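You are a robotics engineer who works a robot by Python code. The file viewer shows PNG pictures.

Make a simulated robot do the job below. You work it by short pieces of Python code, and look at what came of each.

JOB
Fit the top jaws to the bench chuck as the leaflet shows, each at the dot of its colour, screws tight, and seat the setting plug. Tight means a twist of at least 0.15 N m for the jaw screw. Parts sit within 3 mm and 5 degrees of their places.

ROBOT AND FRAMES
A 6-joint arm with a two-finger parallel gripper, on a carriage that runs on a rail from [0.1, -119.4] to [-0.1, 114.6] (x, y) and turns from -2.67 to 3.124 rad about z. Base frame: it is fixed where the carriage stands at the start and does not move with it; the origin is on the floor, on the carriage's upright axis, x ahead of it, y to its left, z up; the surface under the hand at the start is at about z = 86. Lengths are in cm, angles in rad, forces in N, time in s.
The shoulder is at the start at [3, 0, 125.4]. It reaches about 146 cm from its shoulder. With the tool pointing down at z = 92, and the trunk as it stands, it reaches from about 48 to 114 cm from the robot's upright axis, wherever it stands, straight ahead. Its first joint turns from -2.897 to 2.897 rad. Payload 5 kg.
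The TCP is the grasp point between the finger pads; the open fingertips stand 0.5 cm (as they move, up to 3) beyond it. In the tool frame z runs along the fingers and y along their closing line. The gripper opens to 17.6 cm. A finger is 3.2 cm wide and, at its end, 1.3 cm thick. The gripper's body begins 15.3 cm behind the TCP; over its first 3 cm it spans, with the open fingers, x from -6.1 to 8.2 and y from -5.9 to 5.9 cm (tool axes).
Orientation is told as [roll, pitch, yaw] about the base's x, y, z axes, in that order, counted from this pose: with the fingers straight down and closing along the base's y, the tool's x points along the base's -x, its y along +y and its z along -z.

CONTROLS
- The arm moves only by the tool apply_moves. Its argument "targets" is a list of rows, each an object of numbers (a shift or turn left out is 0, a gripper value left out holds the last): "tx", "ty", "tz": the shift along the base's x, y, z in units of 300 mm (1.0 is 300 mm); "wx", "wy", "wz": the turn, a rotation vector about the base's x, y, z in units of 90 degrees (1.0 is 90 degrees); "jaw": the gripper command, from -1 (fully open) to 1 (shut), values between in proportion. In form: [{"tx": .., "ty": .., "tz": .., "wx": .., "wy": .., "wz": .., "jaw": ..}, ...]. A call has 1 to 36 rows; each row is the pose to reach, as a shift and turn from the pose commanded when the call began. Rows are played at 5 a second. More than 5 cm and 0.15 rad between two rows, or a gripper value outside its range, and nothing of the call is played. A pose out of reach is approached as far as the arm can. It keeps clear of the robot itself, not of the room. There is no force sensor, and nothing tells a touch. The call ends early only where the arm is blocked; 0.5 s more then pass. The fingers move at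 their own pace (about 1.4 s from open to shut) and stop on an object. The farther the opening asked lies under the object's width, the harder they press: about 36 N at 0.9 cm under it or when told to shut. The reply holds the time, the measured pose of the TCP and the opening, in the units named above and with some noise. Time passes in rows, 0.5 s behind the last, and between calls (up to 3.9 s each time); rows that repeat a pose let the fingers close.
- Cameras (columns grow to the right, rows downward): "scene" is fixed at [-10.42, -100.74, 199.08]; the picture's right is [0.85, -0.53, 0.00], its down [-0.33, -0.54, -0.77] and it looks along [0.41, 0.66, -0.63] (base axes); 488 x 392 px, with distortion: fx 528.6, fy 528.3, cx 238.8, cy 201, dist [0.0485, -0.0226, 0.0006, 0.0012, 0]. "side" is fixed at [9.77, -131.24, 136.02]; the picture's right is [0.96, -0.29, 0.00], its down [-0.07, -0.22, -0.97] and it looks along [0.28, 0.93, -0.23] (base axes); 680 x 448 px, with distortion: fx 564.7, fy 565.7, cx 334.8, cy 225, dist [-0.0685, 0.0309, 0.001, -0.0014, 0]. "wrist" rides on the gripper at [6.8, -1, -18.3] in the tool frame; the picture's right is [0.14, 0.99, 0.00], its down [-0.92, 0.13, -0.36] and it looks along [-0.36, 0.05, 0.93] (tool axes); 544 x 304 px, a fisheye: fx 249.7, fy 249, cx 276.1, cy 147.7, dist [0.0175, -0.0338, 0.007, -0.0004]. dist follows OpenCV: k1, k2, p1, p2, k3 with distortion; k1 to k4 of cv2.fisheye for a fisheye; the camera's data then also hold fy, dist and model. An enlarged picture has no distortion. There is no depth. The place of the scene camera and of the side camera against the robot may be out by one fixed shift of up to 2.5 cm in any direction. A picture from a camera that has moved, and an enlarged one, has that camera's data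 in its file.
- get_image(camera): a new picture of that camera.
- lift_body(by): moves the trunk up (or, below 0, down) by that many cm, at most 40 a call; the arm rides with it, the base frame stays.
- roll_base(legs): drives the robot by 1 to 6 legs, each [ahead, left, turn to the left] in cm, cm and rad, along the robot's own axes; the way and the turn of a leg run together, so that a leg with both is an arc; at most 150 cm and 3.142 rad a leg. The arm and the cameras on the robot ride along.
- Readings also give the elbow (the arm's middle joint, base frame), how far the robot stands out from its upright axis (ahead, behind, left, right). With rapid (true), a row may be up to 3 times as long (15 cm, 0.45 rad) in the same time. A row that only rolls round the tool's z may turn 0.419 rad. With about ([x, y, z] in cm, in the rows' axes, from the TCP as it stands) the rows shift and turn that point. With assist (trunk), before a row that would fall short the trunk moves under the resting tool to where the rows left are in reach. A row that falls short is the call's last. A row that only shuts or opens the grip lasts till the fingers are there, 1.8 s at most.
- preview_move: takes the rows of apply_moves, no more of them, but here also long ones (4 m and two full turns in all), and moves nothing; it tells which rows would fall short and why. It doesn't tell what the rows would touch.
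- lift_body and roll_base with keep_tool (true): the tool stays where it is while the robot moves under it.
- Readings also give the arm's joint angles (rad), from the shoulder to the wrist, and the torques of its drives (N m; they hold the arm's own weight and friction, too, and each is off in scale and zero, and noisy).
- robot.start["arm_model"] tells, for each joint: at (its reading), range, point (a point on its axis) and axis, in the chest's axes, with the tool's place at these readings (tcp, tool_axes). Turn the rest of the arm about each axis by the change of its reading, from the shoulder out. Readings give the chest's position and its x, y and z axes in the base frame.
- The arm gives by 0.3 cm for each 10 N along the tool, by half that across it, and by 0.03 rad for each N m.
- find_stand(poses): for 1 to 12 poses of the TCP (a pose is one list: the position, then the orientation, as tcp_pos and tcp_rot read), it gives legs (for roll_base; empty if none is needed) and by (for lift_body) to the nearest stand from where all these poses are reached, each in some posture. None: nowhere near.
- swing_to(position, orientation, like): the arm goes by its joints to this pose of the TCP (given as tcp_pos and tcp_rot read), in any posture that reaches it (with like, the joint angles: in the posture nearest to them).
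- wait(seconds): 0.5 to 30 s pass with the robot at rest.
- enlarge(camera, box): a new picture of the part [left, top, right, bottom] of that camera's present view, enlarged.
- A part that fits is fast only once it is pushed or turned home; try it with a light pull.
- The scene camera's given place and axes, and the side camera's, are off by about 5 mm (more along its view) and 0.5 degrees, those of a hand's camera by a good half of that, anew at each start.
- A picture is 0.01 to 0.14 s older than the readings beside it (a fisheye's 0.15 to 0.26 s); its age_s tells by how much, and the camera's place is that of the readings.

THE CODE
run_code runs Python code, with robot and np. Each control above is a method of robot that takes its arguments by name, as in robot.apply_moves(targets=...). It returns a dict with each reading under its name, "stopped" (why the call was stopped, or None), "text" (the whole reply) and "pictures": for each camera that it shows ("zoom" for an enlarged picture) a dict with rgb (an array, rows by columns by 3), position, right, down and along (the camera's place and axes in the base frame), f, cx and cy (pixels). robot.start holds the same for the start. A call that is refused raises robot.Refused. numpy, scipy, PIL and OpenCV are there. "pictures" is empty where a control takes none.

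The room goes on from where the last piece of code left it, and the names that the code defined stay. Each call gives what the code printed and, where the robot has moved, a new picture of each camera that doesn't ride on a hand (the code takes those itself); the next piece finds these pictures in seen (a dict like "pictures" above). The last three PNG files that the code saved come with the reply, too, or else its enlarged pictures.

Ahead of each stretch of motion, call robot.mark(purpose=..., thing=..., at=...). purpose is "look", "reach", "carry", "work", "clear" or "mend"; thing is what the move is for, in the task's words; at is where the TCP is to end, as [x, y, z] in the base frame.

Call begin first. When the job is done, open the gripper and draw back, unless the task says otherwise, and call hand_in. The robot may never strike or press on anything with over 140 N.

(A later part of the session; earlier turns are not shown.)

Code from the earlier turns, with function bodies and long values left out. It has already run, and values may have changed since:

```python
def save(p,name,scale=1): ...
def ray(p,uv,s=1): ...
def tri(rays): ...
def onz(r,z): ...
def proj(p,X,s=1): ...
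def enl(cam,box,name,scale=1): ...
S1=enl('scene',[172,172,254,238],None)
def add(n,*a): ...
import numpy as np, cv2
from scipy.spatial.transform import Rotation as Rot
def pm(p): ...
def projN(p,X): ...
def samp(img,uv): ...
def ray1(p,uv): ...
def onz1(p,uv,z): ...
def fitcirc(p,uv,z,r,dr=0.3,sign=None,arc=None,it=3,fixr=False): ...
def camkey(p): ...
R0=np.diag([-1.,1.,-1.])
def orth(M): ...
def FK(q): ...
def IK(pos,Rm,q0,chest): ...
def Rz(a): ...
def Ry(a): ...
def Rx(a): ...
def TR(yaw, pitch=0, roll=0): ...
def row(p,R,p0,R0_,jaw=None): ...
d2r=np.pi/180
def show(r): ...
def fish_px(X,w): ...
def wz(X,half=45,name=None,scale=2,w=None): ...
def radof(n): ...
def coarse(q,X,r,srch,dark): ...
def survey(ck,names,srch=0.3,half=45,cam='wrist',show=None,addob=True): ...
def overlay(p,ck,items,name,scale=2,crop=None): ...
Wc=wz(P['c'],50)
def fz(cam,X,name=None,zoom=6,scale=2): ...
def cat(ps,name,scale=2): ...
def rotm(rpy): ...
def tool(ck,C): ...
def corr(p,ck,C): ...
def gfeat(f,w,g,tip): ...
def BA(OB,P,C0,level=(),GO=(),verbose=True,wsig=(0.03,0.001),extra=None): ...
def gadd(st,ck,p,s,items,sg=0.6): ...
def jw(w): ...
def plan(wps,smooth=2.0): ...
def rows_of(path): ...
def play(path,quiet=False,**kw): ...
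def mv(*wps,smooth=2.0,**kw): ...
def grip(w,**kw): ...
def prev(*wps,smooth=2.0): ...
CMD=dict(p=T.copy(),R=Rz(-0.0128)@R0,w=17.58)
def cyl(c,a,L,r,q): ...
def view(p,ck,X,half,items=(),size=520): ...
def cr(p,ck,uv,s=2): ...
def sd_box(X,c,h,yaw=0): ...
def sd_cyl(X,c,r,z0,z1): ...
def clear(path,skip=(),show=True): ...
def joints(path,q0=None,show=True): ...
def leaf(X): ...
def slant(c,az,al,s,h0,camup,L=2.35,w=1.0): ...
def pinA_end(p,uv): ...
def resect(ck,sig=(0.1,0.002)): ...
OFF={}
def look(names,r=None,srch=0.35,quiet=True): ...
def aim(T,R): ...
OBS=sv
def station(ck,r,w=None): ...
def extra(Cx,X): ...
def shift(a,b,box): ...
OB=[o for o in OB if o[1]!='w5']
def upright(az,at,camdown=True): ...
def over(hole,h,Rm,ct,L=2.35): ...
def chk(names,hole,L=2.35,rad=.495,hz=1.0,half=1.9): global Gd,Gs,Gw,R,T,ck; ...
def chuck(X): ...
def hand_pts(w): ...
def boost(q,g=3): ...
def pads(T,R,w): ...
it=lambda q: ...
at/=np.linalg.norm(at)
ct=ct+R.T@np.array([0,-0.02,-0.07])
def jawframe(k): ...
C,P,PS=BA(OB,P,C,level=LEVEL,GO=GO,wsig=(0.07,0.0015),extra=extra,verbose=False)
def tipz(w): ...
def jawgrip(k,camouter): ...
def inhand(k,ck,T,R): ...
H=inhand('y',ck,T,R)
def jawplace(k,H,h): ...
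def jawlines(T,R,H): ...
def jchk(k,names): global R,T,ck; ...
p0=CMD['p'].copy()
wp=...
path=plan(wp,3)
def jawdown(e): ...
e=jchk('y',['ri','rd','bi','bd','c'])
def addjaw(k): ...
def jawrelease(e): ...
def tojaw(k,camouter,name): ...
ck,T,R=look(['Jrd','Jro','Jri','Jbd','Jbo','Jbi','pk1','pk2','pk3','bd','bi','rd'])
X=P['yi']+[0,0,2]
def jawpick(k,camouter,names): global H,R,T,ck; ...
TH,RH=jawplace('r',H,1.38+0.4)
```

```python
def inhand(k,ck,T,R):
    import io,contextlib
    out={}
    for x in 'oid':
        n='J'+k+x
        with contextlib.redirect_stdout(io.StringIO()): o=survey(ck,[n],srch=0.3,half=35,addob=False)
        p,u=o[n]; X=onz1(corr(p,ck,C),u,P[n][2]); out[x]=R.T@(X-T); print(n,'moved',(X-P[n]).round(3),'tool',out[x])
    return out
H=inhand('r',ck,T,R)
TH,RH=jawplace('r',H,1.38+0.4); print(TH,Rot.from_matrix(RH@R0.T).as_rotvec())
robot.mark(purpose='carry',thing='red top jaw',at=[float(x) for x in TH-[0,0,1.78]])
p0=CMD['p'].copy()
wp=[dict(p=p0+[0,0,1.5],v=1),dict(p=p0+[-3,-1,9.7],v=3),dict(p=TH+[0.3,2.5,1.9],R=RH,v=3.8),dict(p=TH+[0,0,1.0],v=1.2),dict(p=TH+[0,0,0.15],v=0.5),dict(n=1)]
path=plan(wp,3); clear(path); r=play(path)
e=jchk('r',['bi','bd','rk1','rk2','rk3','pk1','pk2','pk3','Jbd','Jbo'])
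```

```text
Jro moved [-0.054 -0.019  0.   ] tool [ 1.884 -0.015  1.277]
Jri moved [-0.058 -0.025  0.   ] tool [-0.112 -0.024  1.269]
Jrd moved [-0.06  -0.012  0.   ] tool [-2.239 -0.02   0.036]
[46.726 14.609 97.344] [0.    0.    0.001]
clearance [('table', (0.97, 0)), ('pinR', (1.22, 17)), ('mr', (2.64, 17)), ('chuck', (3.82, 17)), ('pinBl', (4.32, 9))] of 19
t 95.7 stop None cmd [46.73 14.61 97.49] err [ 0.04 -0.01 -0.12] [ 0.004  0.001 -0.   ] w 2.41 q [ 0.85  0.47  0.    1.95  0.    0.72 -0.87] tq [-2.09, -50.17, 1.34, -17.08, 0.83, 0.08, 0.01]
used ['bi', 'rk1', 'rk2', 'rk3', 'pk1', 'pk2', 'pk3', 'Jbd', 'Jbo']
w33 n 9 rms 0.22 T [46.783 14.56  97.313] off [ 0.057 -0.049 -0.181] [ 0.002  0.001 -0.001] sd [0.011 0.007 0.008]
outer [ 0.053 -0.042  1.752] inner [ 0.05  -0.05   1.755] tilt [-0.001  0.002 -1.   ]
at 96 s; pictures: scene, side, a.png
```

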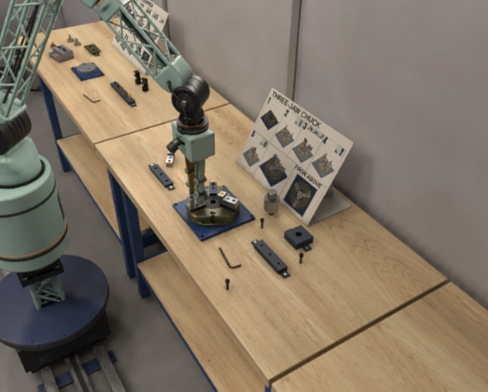

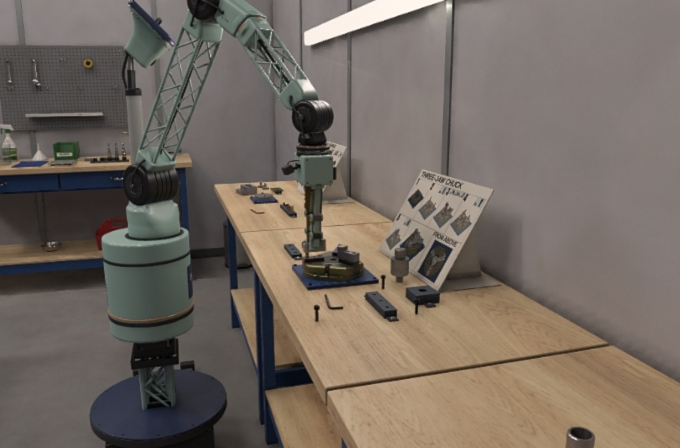

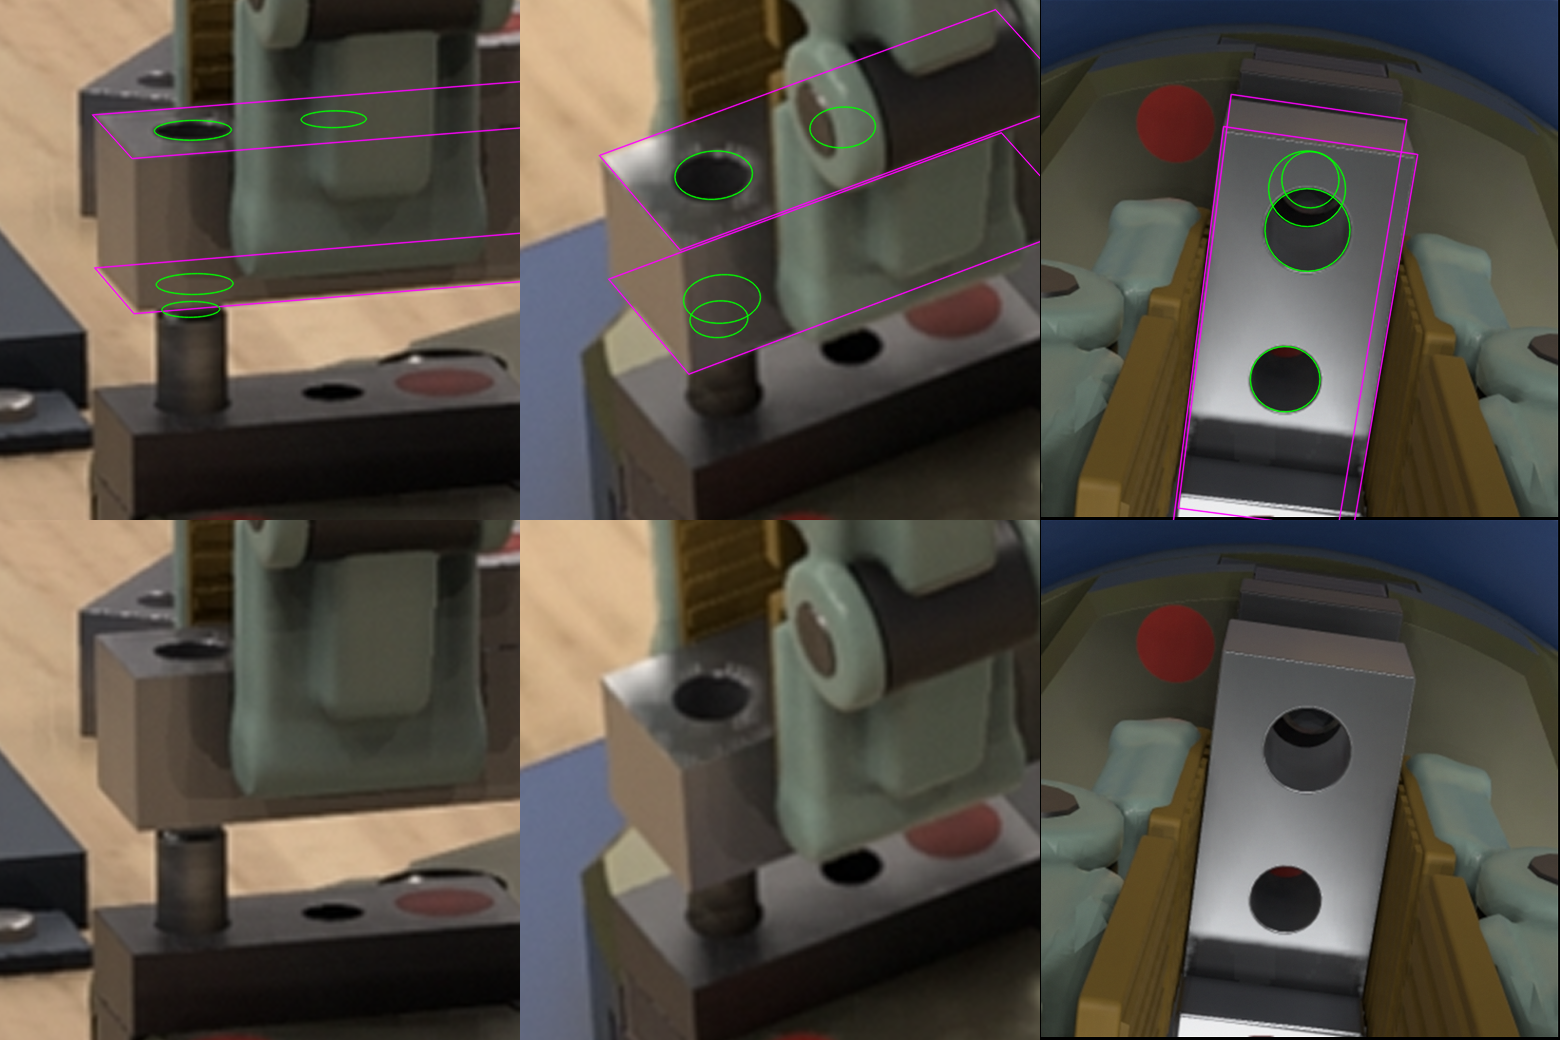

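```python
jawdown(e*np.array([0.7,1,1]))
e=jchk('r',['bi','bd','rk1','rk2','rk3','pk1','pk2','pk3','Jbd','Jbo'])
```

```text
t 97.2 stop None cmd [46.69 14.65 96.52] err [ 0.11  0.01 -0.08] [ 0.004  0.001 -0.   ] w 2.41 q [ 0.85  0.48  0.    1.96  0.    0.7  -0.87] tq [-0.48, -50.04, 2.07, -17.09, 0.64, 0.69, 0.28]
t 98.3 stop None cmd [46.69 14.65 95.54] err [ 0.04 -0.03 -0.03] [ 0.004  0.003 -0.   ] w 2.41 q [ 0.85  0.49  0.    1.97 -0.    0.68 -0.87] tq [-3.07, -47.29, 3.26, -15.19, 0.3, 0.8, -0.16]
used ['bi', 'rk1', 'rk2', 'rk3', 'pk1', 'pk2', 'pk3', 'Jbd', 'Jbo']
w34 n 9 rms 0.42 T [46.678 14.645 95.563] off [-0.011 -0.006  0.021] [ 0.003  0.004 -0.   ] sd [0.009 0.007 0.008]
outer [-0.063  0.044  0.008] inner [-0.066  0.037  0.005] tilt [-0.004  0.002 -1.   ]
at 98 s; pictures: scene, side, a.png
```

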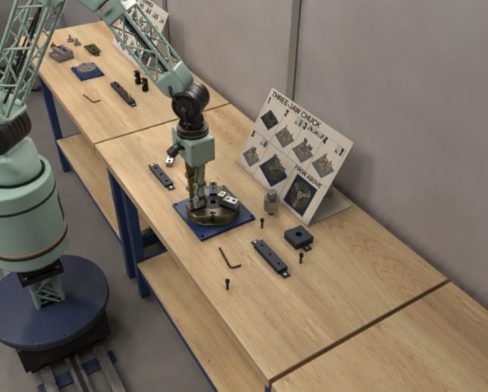

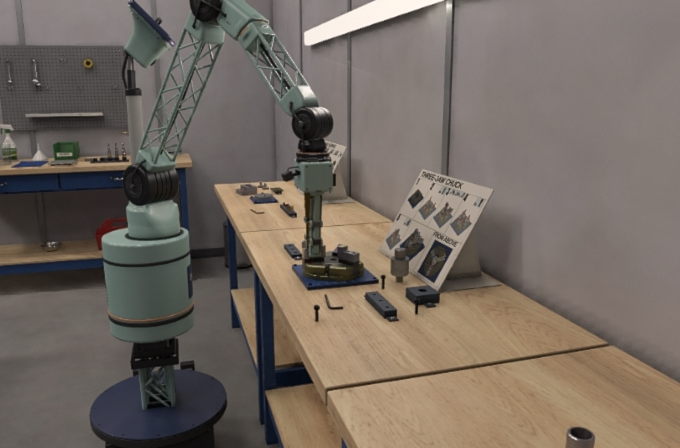

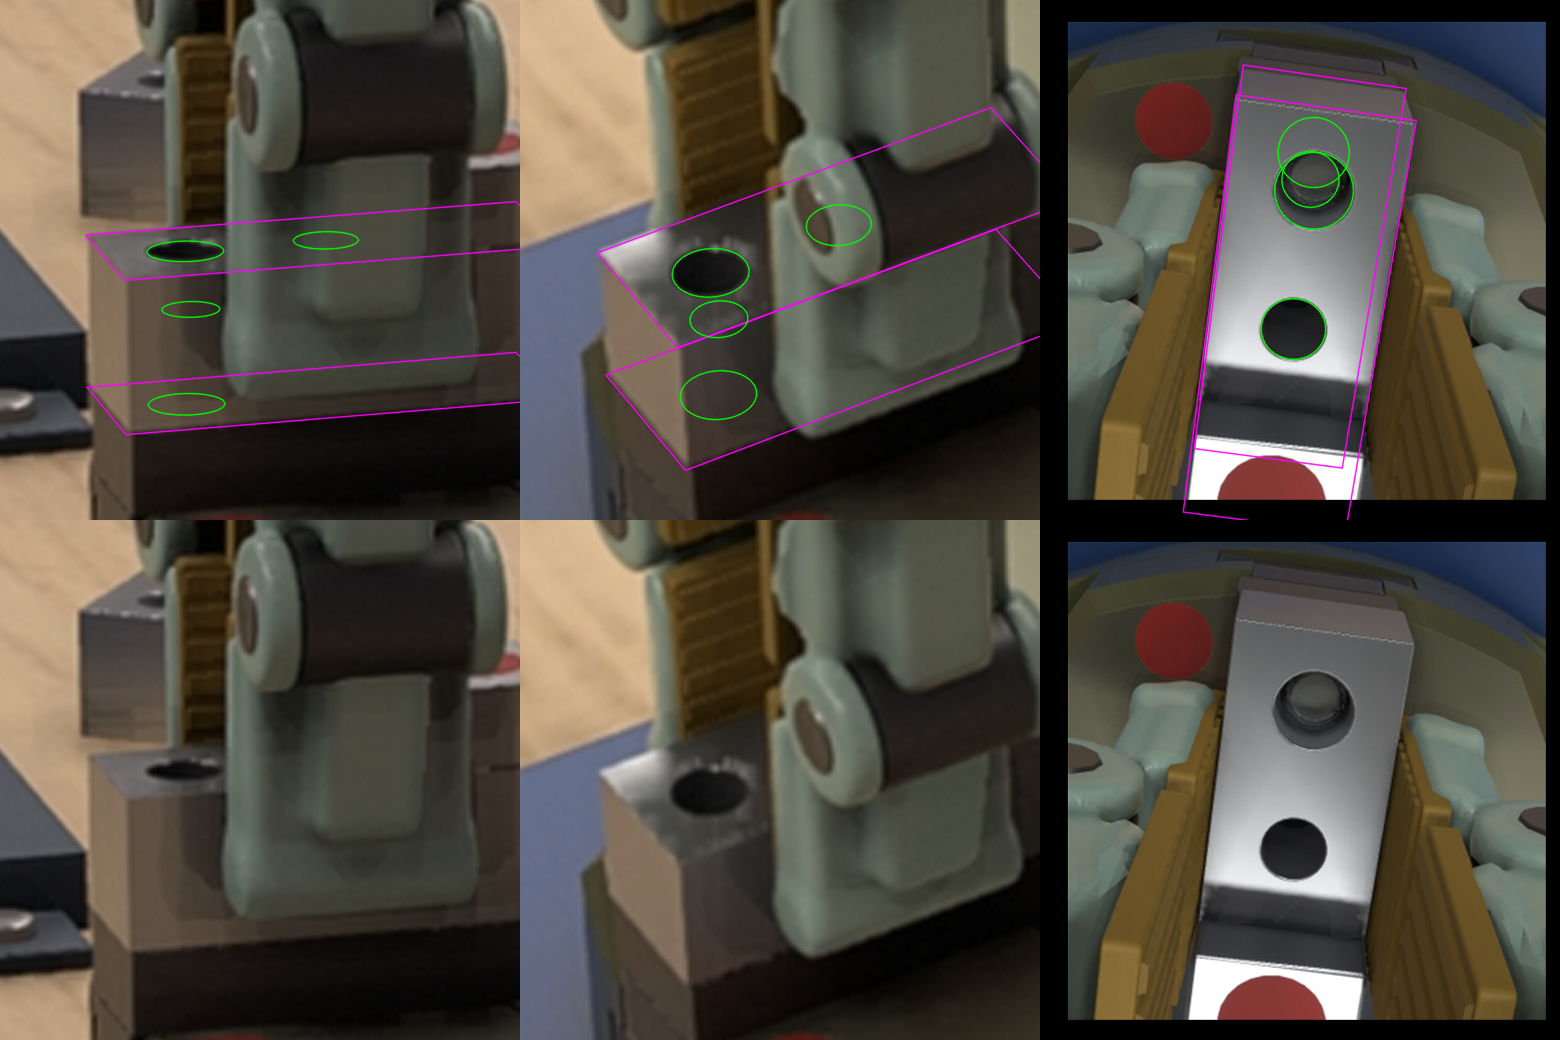

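```python
robot.mark(purpose='clear',thing='red top jaw',at=[float(x) for x in CMD['p']+[0,0,5]])
jawrelease(e); addjaw('r'); OBS.pop('pinR')
r=play(tojaw('b',True,'blue top jaw'))
ck,T,R=look(['Jbd','Jbo','Jbi','pk1','pk2','pk3','bd','bi'])
X=P['ri']+[0,0,2]; cat([view(fz('side',X),'side',X,4.5),view(fz('scene',X),'scene',X,4.5,[(P['ri']+[0,0,2.2],.45),(P['ro']+[0,0,2.2],.53)]),view(wz(P['Jbi'],45),ck,P['Jbi'],4.5)],'a.png',1)
```

```text
t 99.9 stop None cmd [46.75 14.61 95.66] err [-0.05  0.02 -0.2 ] [-0.002 -0.002 -0.001] w 3.8 q [ 0.86  0.49  0.    1.97  0.    0.68 -0.87] tq [-3.07, -46.79, 1.25, -15.32, 0.49, 0.24, -0.08]
clearance [('Tr', (0.68, 0)), ('Jb', (1.22, 18)), ('mr', (1.25, 0)), ('chuck', (2.24, 0)), ('prack', (3.58, 19))] of 20
q end [ 0.34  0.38  0.    2.29 -0.    0.48 -1.3 ] min [ 0.34  0.3   0.    1.95 -0.    0.48 -1.31] max [ 0.86  0.49  0.    2.29 -0.    0.75 -0.87] step [0.06 0.02 0.   0.05 0.   0.04 0.06]
t 104.2 stop None cmd [53.24 48.09 93.11] err [-0.2   0.09 -0.17] [-0.001 -0.    -0.004] w 3.8 q [ 0.33  0.38  0.    2.3   0.    0.47 -1.29] tq [-2.89, -40.29, 1.15, -13.03, 0.12, 0.06, 0.06]
used ['Jbd', 'Jbo', 'Jbi', 'pk1', 'pk2']
w35 n 5 rms 0.67 T [53.144 48.114 92.916] off [-0.095  0.028 -0.194] [-0.001 -0.002 -0.004] sd [0.01  0.011 0.015]
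at 104 s; pictures: scene, side, a.png
```

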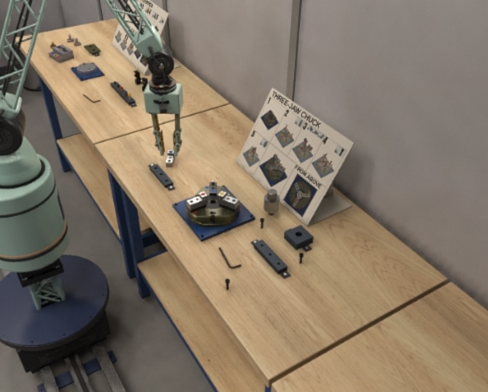

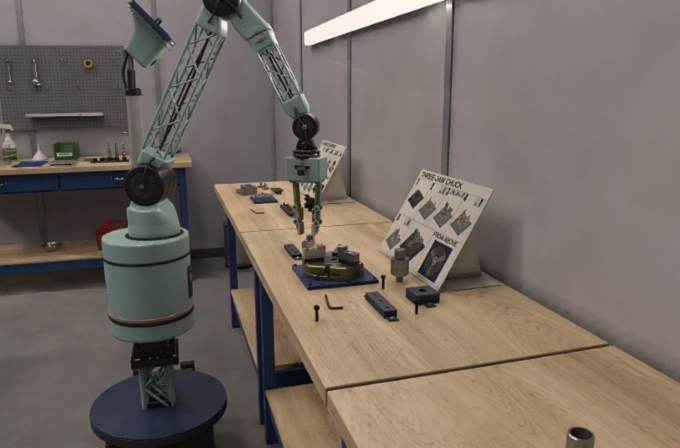

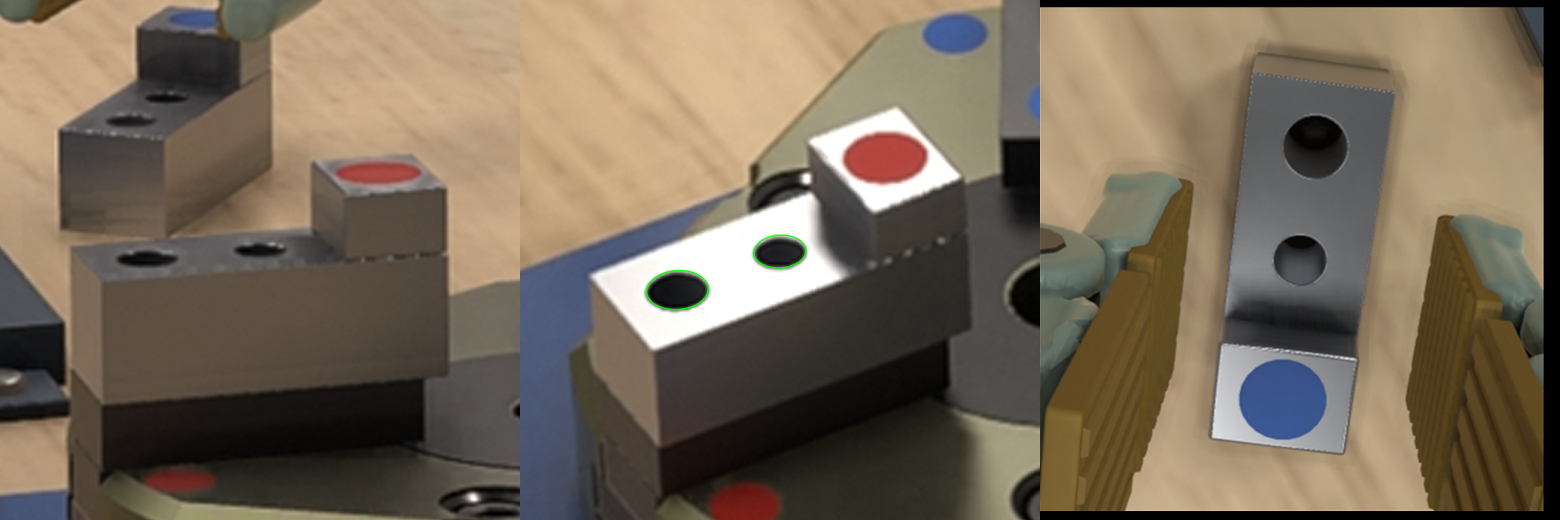

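```python
_radof=radof
def radof(n):
    if n[0]=='F': return 0.59
    if n[0]=='T': return {'o':0.53,'i':0.45,'d':0.74}[n[2]]
    return _radof(n)
q=corr(Wc,'w1',C)
for n,uv in(('Fbd',(893,722)),('Fyd',(202,829))):
    u,rr,ee=fitcirc(q,(np.array(uv)+.5)/2-.5,90.91,0.59); P[n]=onz1(q,u,90.91); print(n,P[n],rr,ee); OB.append((n,'w1',Wc,u,.3))
q=corr(S1,'scene',C)
for n,uv in(('Frd',(276,490)),('Fbd',(413,181))):
    u,rr,ee=fitcirc(q,(np.array(uv)+.5)/2-.5,90.91,0.59); X=onz1(q,u,90.91); print(n,X,rr,ee); P.setdefault(n,X); OB.append((n,'scene',S1,u,.3))
def topjaw(k):
    Gs=fz('scene',P[k+'i']); q=corr(Gs,'scene',C); u=(P[k+'o']-P[k+'i'])/2
    for x,X in(('o',P[k+'o']+[0,0,2.2]),('i',P[k+'i']+[0,0,2.2]),('d',P[k+'i']-u*2.135+[0,0,3.42])):
        n='T'+k+x; uu,rr,ee=fitcirc(q,projN(q,X),X[2],radof(n),sign=None if x=='d' else 1); P[n]=onz1(q,uu,X[2]); print(n,(P[n]-X).round(3),round(rr,3),round(ee,3))
topjaw('r'); topjaw('y')
jawpick('b',True,['pk1','pk2','pk3','Frd','Trd','Tyd','bd','bi','Fbd'])
TH,RH=jawplace('b',H,1.38+0.4); print(TH,Rot.from_matrix(RH@R0.T).as_rotvec())
robot.mark(purpose='carry',thing='blue top jaw',at=[float(x) for x in TH-[0,0,1.78]])
p0=CMD['p'].copy()
wp=[dict(p=p0+[0,0,1.5],v=1),dict(p=p0+[0.3,-3,8],R=TR(15*d2r),v=2.6),dict(p=[55,32,99],R=TR(-60*d2r),v=3.8),dict(p=TH+[0.3,1.5,1.7],R=RH,v=3.8),dict(p=TH+[0,0,1.0],v=1.0),dict(p=TH+[0,0,0.15],v=0.5),dict(n=1)]
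path=plan(wp,3); clear(path); joints(path); r=play(path)
e=jchk('b',['Fbd','Frd','Fyd','Trd','Tro','Tri','Tyd','Tyo','Tyi','pk1','pk2','pk3'])
```

```text
Fbd [54.441 22.254 90.91 ] 0.6071472061014704 0.0032184192957314672
Fyd [58.106  9.07  90.91 ] 0.6009018851248458 0.001860249114793322
Frd [44.843 12.501 90.91 ] 0.6045489403421119 0.0073444056526486
Fbd [54.422 22.245 90.91 ] 0.5901865516709165 0.004675593824074897
Tro [-0.02  -0.037  0.   ] 0.527 0.004
Tri [-0.019 -0.036  0.   ] 0.441 0.003
Trd [-0.024 -0.046  0.   ] 0.726 0.003
Tyo [ 0.062 -0.017  0.   ] 0.522 0.006
Tyi [ 0.054 -0.009  0.   ] 0.438 0.005
Tyd [ 0.048 -0.006 -0.   ] 0.733 0.004
t 106.1 stop None cmd [53.33 48.06 89.5 ] err [-0.03  0.12 -0.19] [-0.001 -0.     0.002] w 3.8 q [ 0.33  0.44  0.    2.32  0.    0.39 -1.3 ] tq [-1.84, -40.35, 0.31, -10.6, 0.45, 0.08, -0.01]
t 106.8 stop None cmd [53.33 48.06 89.5 ] err [-0.02  0.12 -0.19] [-0.001 -0.     0.002] w 2.42 q [ 0.33  0.44  0.    2.32  0.    0.39 -1.3 ] tq [-3.52, -39.65, 2.7, -12.21, 0.65, 0.2, -0.15]
used ['pk1', 'pk2']
w36 n 2 rms 0.13 T [53.244 48.145 89.172] off [-0.091  0.087 -0.332] [-0.002 -0.003  0.002] sd [0.008 0.01  0.029]
Jbo moved [-0.011  0.006  0.   ] tool [ 2.05  -0.012  1.015]
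Jbi moved [-0.01  -0.001  0.   ] tool [ 0.057 -0.022  1.013]
Jbd moved [-0.028 -0.005  0.   ] tool [-2.067 -0.029 -0.214]
[55.241 19.409 97.081] [-0.    -0.    -2.088]
clearance [('table', (0.94, 0)), ('pinBl', (0.97, 30)), ('mb', (2.38, 30)), ('prack', (2.74, 0)), ('chuck', (3.56, 30))] of 32
q end [ 0.72  0.5   0.    1.9  -0.    0.74  1.36] min [ 0.34  0.33  0.    1.9  -0.    0.4  -1.3 ] max [0.72 0.5  0.   2.31 0.   0.76 1.36] step [0.02 0.02 0.   0.02 0.   0.03 0.12]
t 113.3 stop None cmd [55.24 19.41 97.23] err [-0.04  0.12 -0.1 ] [-0.    -0.001  0.001] w 2.42 q [0.72 0.5  0.   1.9  0.   0.74 1.36] tq [-3.97, -53.9, 1.99, -19.23, 0.57, -0.03, -0.18]
used ['Fbd', 'Tyd', 'pk2', 'pk3']
w37 n 4 rms 0.24 T [55.327 19.375 97.092] off [ 0.085 -0.035 -0.139] [-0.001 -0.002 -0.   ] sd [0.008 0.01  0.012]
outer [ 0.091 -0.039  1.791] inner [ 0.095 -0.033  1.789] tilt [ 0.002 -0.001 -1.   ]
at 113 s; pictures: scene, side, a.png
```

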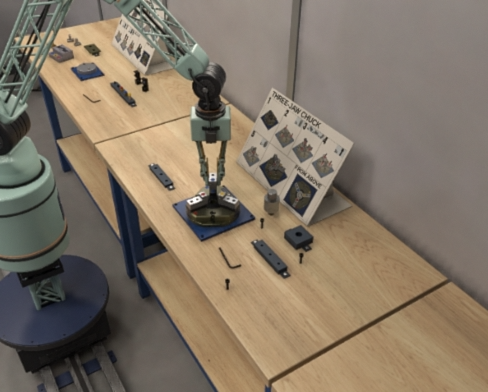

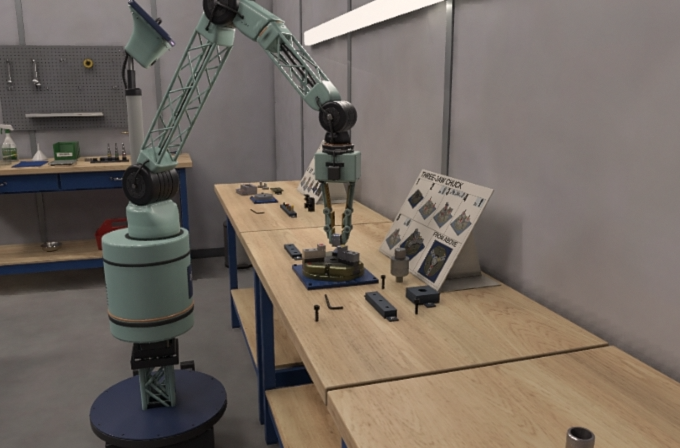

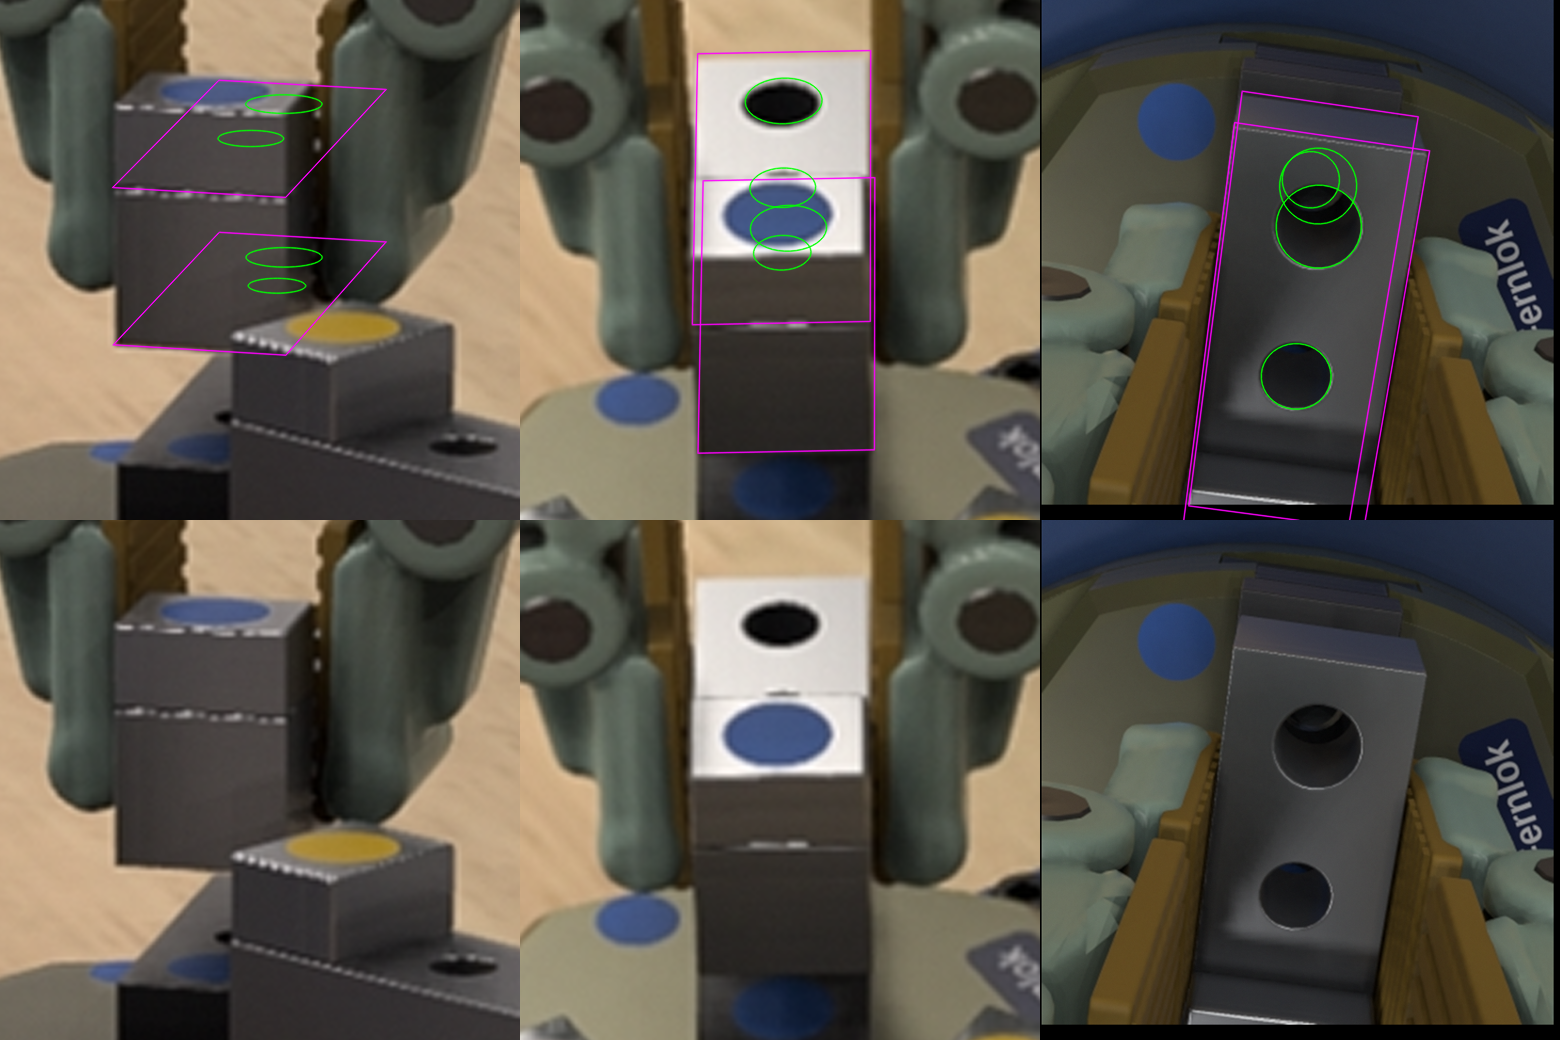

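```python
jawdown(np.array([0.06,-0.03,1.76]))
e=jchk('b',['Fbd','Frd','Fyd','Trd','Tro','Tri','Tyd','Tyo','Tyi','pk1','pk2','pk3'])
```

```text
t 114.7 stop None cmd [55.18 19.44 96.25] err [-0.02  0.07 -0.  ] [-0.    -0.001  0.001] w 2.42 q [0.72 0.51 0.   1.91 0.   0.72 1.36] tq [-3.36, -53.42, 1.46, -16.7, 0.47, 0.07, 0.15]
t 115.8 stop None cmd [55.18 19.44 95.27] err [-0.05  0.02  0.01] [0.    0.001 0.001] w 2.42 q [0.72 0.52 0.   1.91 0.   0.71 1.36] tq [-1.97, -48.68, 1.0, -16.48, 0.58, -0.48, 0.25]
used ['Fbd', 'Trd', 'Tyd', 'Tyi', 'pk2', 'pk3']
w38 n 6 rms 1.43 T [55.247 19.431 95.353] off [ 0.066 -0.009  0.081] [-0.003 -0.001  0.   ] sd [0.007 0.007 0.01 ]
outer [0.007 0.014 0.047] inner [0.012 0.019 0.05 ] tilt [ 0.001 -0.003 -1.   ]
at 116 s; pictures: scene, side, a.png
```

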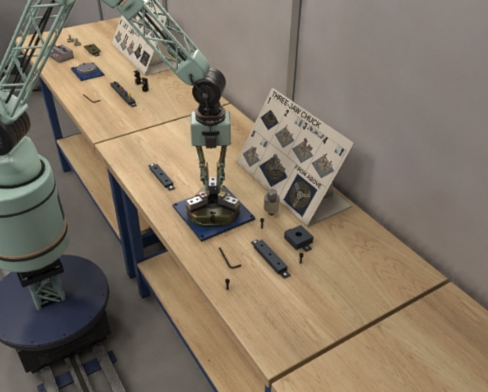

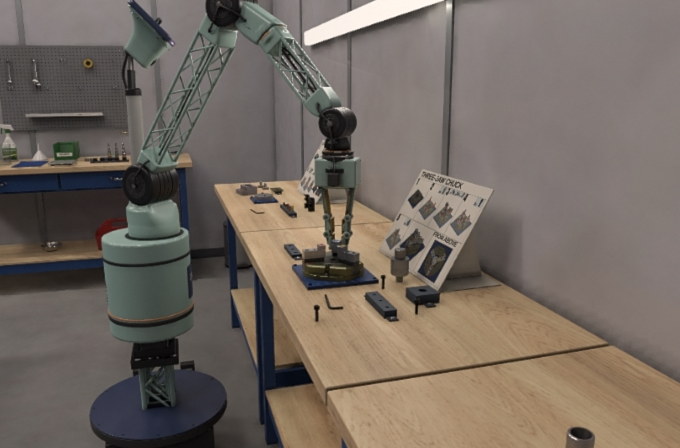

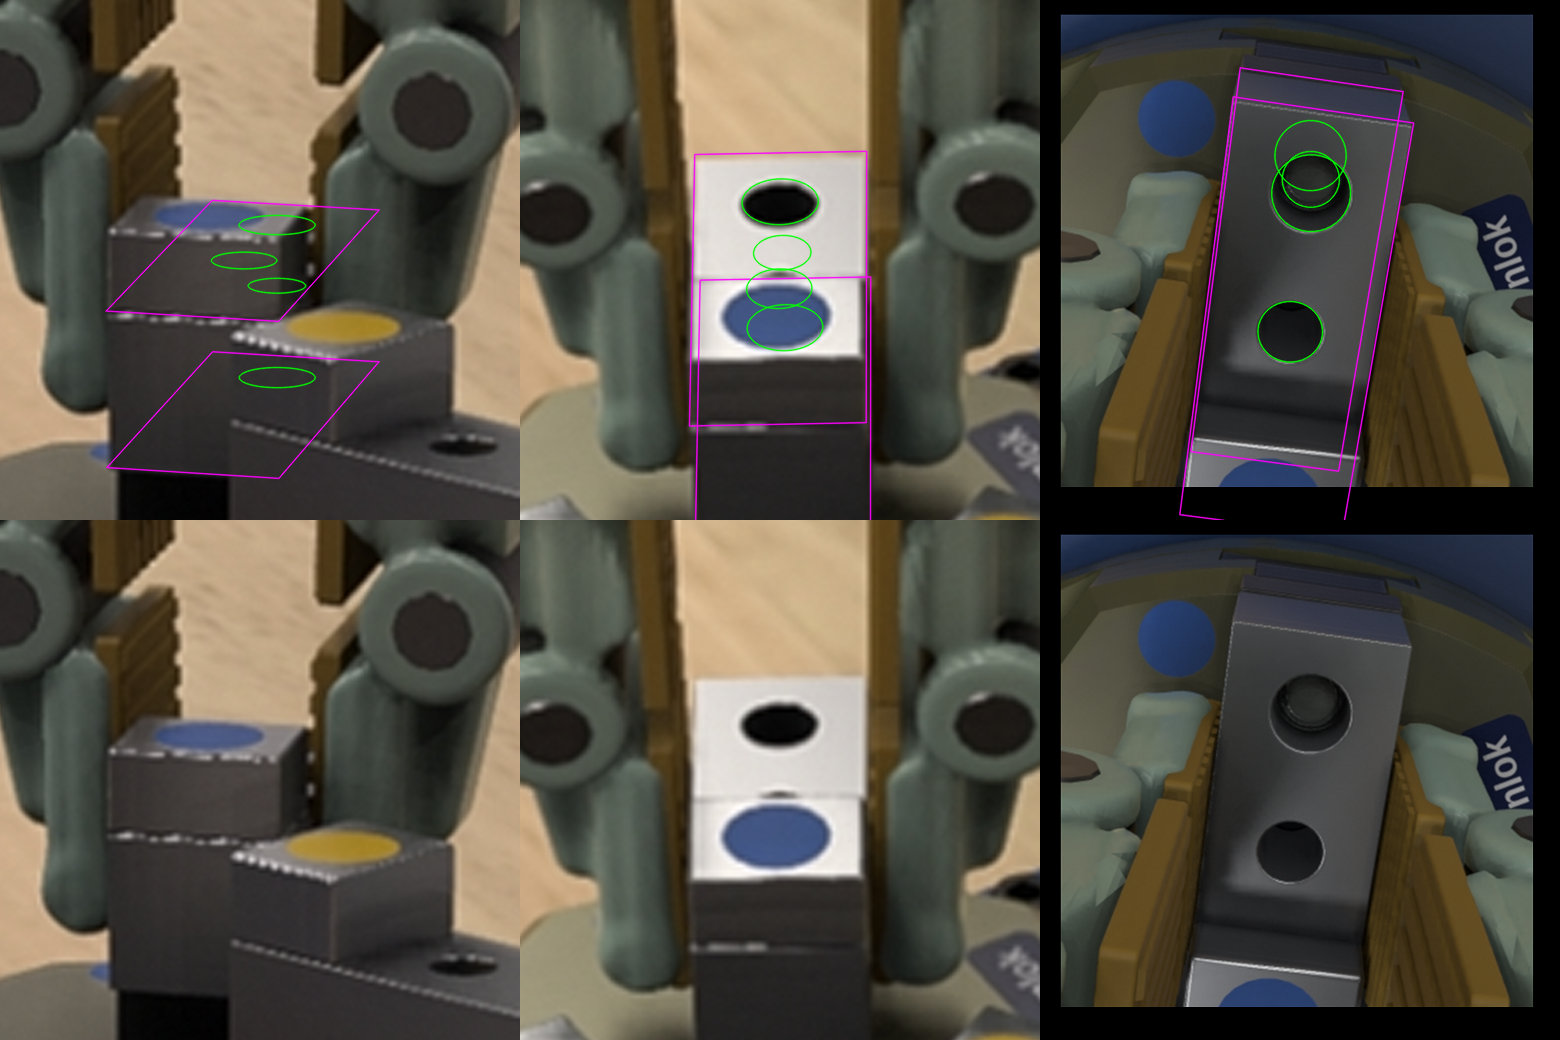

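```python
robot.mark(purpose='clear',thing='blue top jaw',at=[float(x) for x in CMD['p']+[0,0,5]])
jawrelease(np.zeros(3)); addjaw('b'); OBS.pop('pinBl')
XO=1.25
def screwgrip(n,yaw,xs):
    Rm=TR(yaw); return P[n]-Rm@np.array([xs*XO,0,2.82-0.66]),Rm
for yw in(-120,-100,-80,-60):
    Tq,Rq=screwgrip('s2',yw*d2r,1); print(yw); clear([(Tq,Rq,2.4)],skip=('s2',))
TS,RS=screwgrip('s2',-100*d2r,1)
robot.mark(purpose='reach',thing='first screw',at=[float(x) for x in TS]); p0=CMD['p'].copy()
wp=[dict(p=p0+[0,0,2],v=1.2),dict(p=p0+[0,0,5.2],v=2.2),dict(p=[60.5,1,100.5],R=RS,w=2.4,v=3.6),dict(p=TS+[0,0,5],v=2),dict(p=TS+[0,0,2.3],v=0.8),dict(n=1)]
path=plan(wp,3); clear(path); joints(path); r=play(path)
topjaw('b')
ck,T,R=look(['Fyd','Frd','Trd','Tyd','Tyo','Tyi','Tro','rk1','rk2','rk3','blk'])
def screwlines(top,a,q): 
    a=np.array(a,float); return cyl(top+a*0.4,a,0.8,0.65,q)+cyl(top+a*2.3,a,3.0,0.4,q)
X=P['s2']-[0,0,1.5]; it=lambda q:screwlines(P['s2'],[0,0,-1],q)
V=((fz('side',X),'side'),(fz('scene',X),'scene'),(wz(X,25),ck))
cat([view(boost(p,2.2),k,X,2.6,it) for p,k in V],'a.png',1); cat([view(boost(p,2.2),k,X,2.6) for p,k in V],'b.png',1)
```

```text
t 117.5 stop None cmd [55.18 19.44 95.39] err [ 0.06  0.1  -0.12] [0.    0.001 0.001] w 3.8 q [0.72 0.52 0.   1.92 0.   0.7  1.36] tq [-1.62, -50.27, 1.16, -18.66, 0.51, 0.08, 0.22]
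-120
clearance [('table', (3.17, 0)), ('plate', (3.29, 0)), ('plug', (3.65, 0)), ('rack', (4.2, 0)), ('blk', (4.35, 0))] of 1
-100
clearance [('plug', (2.23, 0)), ('table', (3.17, 0)), ('rack', (3.61, 0)), ('plate', (3.94, 0)), ('blk', (4.3, 0))] of 1
-80
clearance [('plug', (1.1, 0)), ('table', (3.17, 0)), ('rack', (3.27, 0)), ('plate', (4.16, 0)), ('blk', (4.94, 0))] of 1
-60
clearance [('plug', (0.85, 0)), ('table', (3.17, 0)), ('plate', (3.55, 0)), ('rack', (3.83, 0)), ('blk', (5.13, 0))] of 1
clearance [('Tb', (0.65, 1)), ('mb', (1.05, 0)), ('s2', (1.79, 16)), ('chuck', (1.97, 0)), ('Ty', (2.22, 6))] of 18
q end [ 0.84  0.77  0.    1.41 -0.    0.96  0.89] min [ 0.72  0.49  0.    1.4  -0.    0.71  0.89] max [ 0.84  0.77  0.    1.91 -0.    1.    1.36] step [0.02 0.04 0.   0.08 0.   0.04 0.09]
t 121.3 stop None cmd [61.77 -1.02 94.23] err [ 0.25 -0.01 -0.24] [0.001 0.004 0.001] w 2.44 q [ 0.84  0.77  0.    1.41 -0.    0.96  0.9 ] tq [-1.33, -67.67, 1.79, -19.01, 0.48, -0.1, -0.02]
Tbo [0.008 0.009 0.   ] 0.52 0.007
Tbi [-0.015  0.06   0.   ] 0.44 0.032
Tbd [ 0.017 -0.012  0.   ] 0.73 0.003
used ['Fyd', 'Tyo', 'Tyi', 'Frd', 'Trd', 'Tyd', 'Tro', 'rk2', 'rk3']
w39 n 9 rms 0.75 T [61.967 -1.01  94.186] off [ 0.198  0.014 -0.044] [0.002 0.004 0.001] sd [0.004 0.005 0.012]
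at 121 s; pictures: scene, side, a.png, b.png
```

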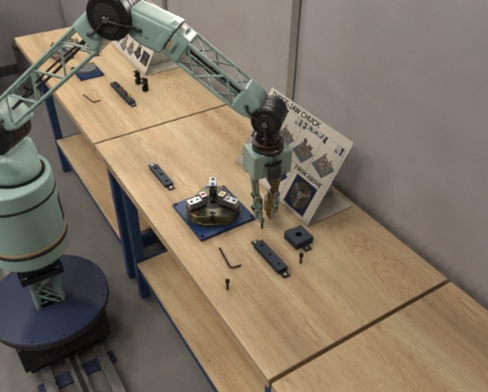

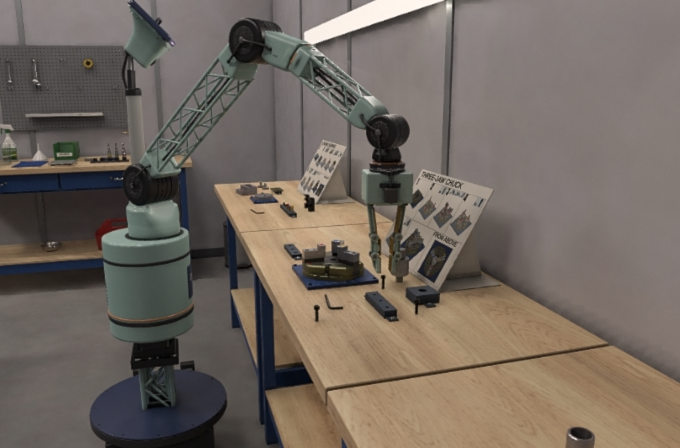

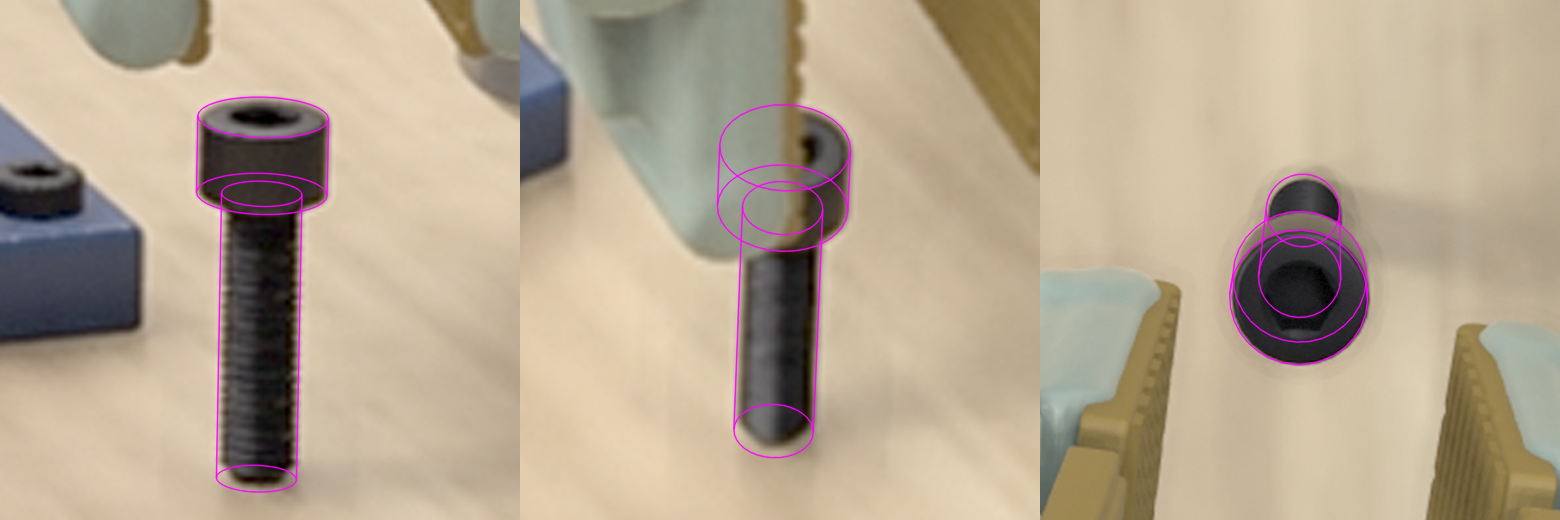

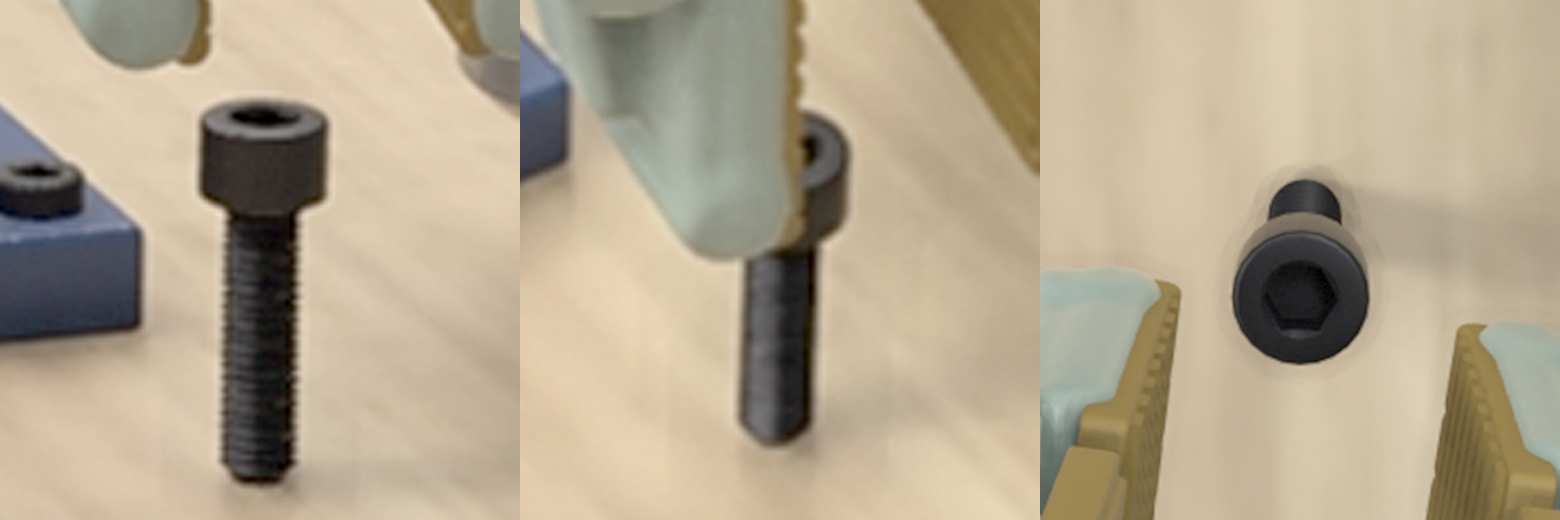

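```python
LM=['Fyd','Frd','Fbd','Trd','Tyd','Tbd','Tyo','Tro','Tbo','rk1','rk2','rk3','blk']
def screwpick(n,yaw,xs):
    global ck,T,R,ct,at
    TS,RS=screwgrip(n,yaw,xs); a=aim(TS,RS)
    r=mv(dict(p=a['p']+[0,0,1.2],R=a['R'],v=0.6),dict(p=a['p'],v=0.5),dict(n=0.5),smooth=2)
    ck,T,R=look(LM); d=TS-T; print('to go',d)
    dy=R[:,1]@d
    if abs(dy)>0.12 or abs(R[:,0]@d)>0.12: r=mv(dict(p=CMD['p']+d*[1,1,0],n=1),dict(w=0.2,n=2),smooth=0.5)
    else: r=grip(0.2)
    ck,T,R=look(LM); ct=R.T@(P[n]-T); print('head top in tool',ct); ct[1]=-0.02; at=R.T@np.array([0,0,-1.]); at[1]=0
    top=T+R@ct; X=P[n]-[0,0,1.5]; it=lambda q:screwlines(top,R@at,q)
    V=((fz('side',X),'side'),(fz('scene',X),'scene'),(wz(X,25),ck))
    cat([view(boost(p,2.2),k,X,2.6,it) for p,k in V],'a.png',1)
screwpick('s2',-100*d2r,1)
```

```text
t 123.1 stop None cmd [61.57 -1.04 91.97] err [ 0.1  -0.06 -0.12] [-0.002  0.001  0.003] w 2.44 q [ 0.84  0.78  0.    1.44 -0.    0.91  0.89] tq [-3.19, -65.92, 3.4, -20.02, 0.49, 0.11, -0.07]
used ['Fyd', 'Tyo', 'Frd', 'Trd', 'Tyd', 'Tbd', 'Tro', 'rk2', 'rk3']
w40 n 9 rms 0.92 T [61.723 -0.961 91.856] off [ 0.152  0.077 -0.118] [-0.003  0.001  0.002] sd [0.003 0.003 0.008]
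to go [ 0.046 -0.063  0.074]
t 123.8 stop None cmd [61.57 -1.04 91.97] err [ 0.1  -0.05 -0.12] [-0.002  0.001  0.003] w 1.32 q [ 0.84  0.78  0.    1.44 -0.    0.91  0.89] tq [-2.37, -66.5, 0.11, -18.14, 0.5, -0.26, 0.2]
used ['Fyd', 'Tyo', 'Frd', 'Trd', 'Tyd', 'Tbd', 'Tro', 'rk2', 'rk3']
w41 n 9 rms 0.9 T [61.708 -0.995 91.785] off [ 0.137  0.043 -0.189] [-0.003  0.002  0.002] sd [0.003 0.003 0.007]
head top in tool [1.239 0.06  2.01 ]
at 124 s; pictures: scene, side, a.png
```

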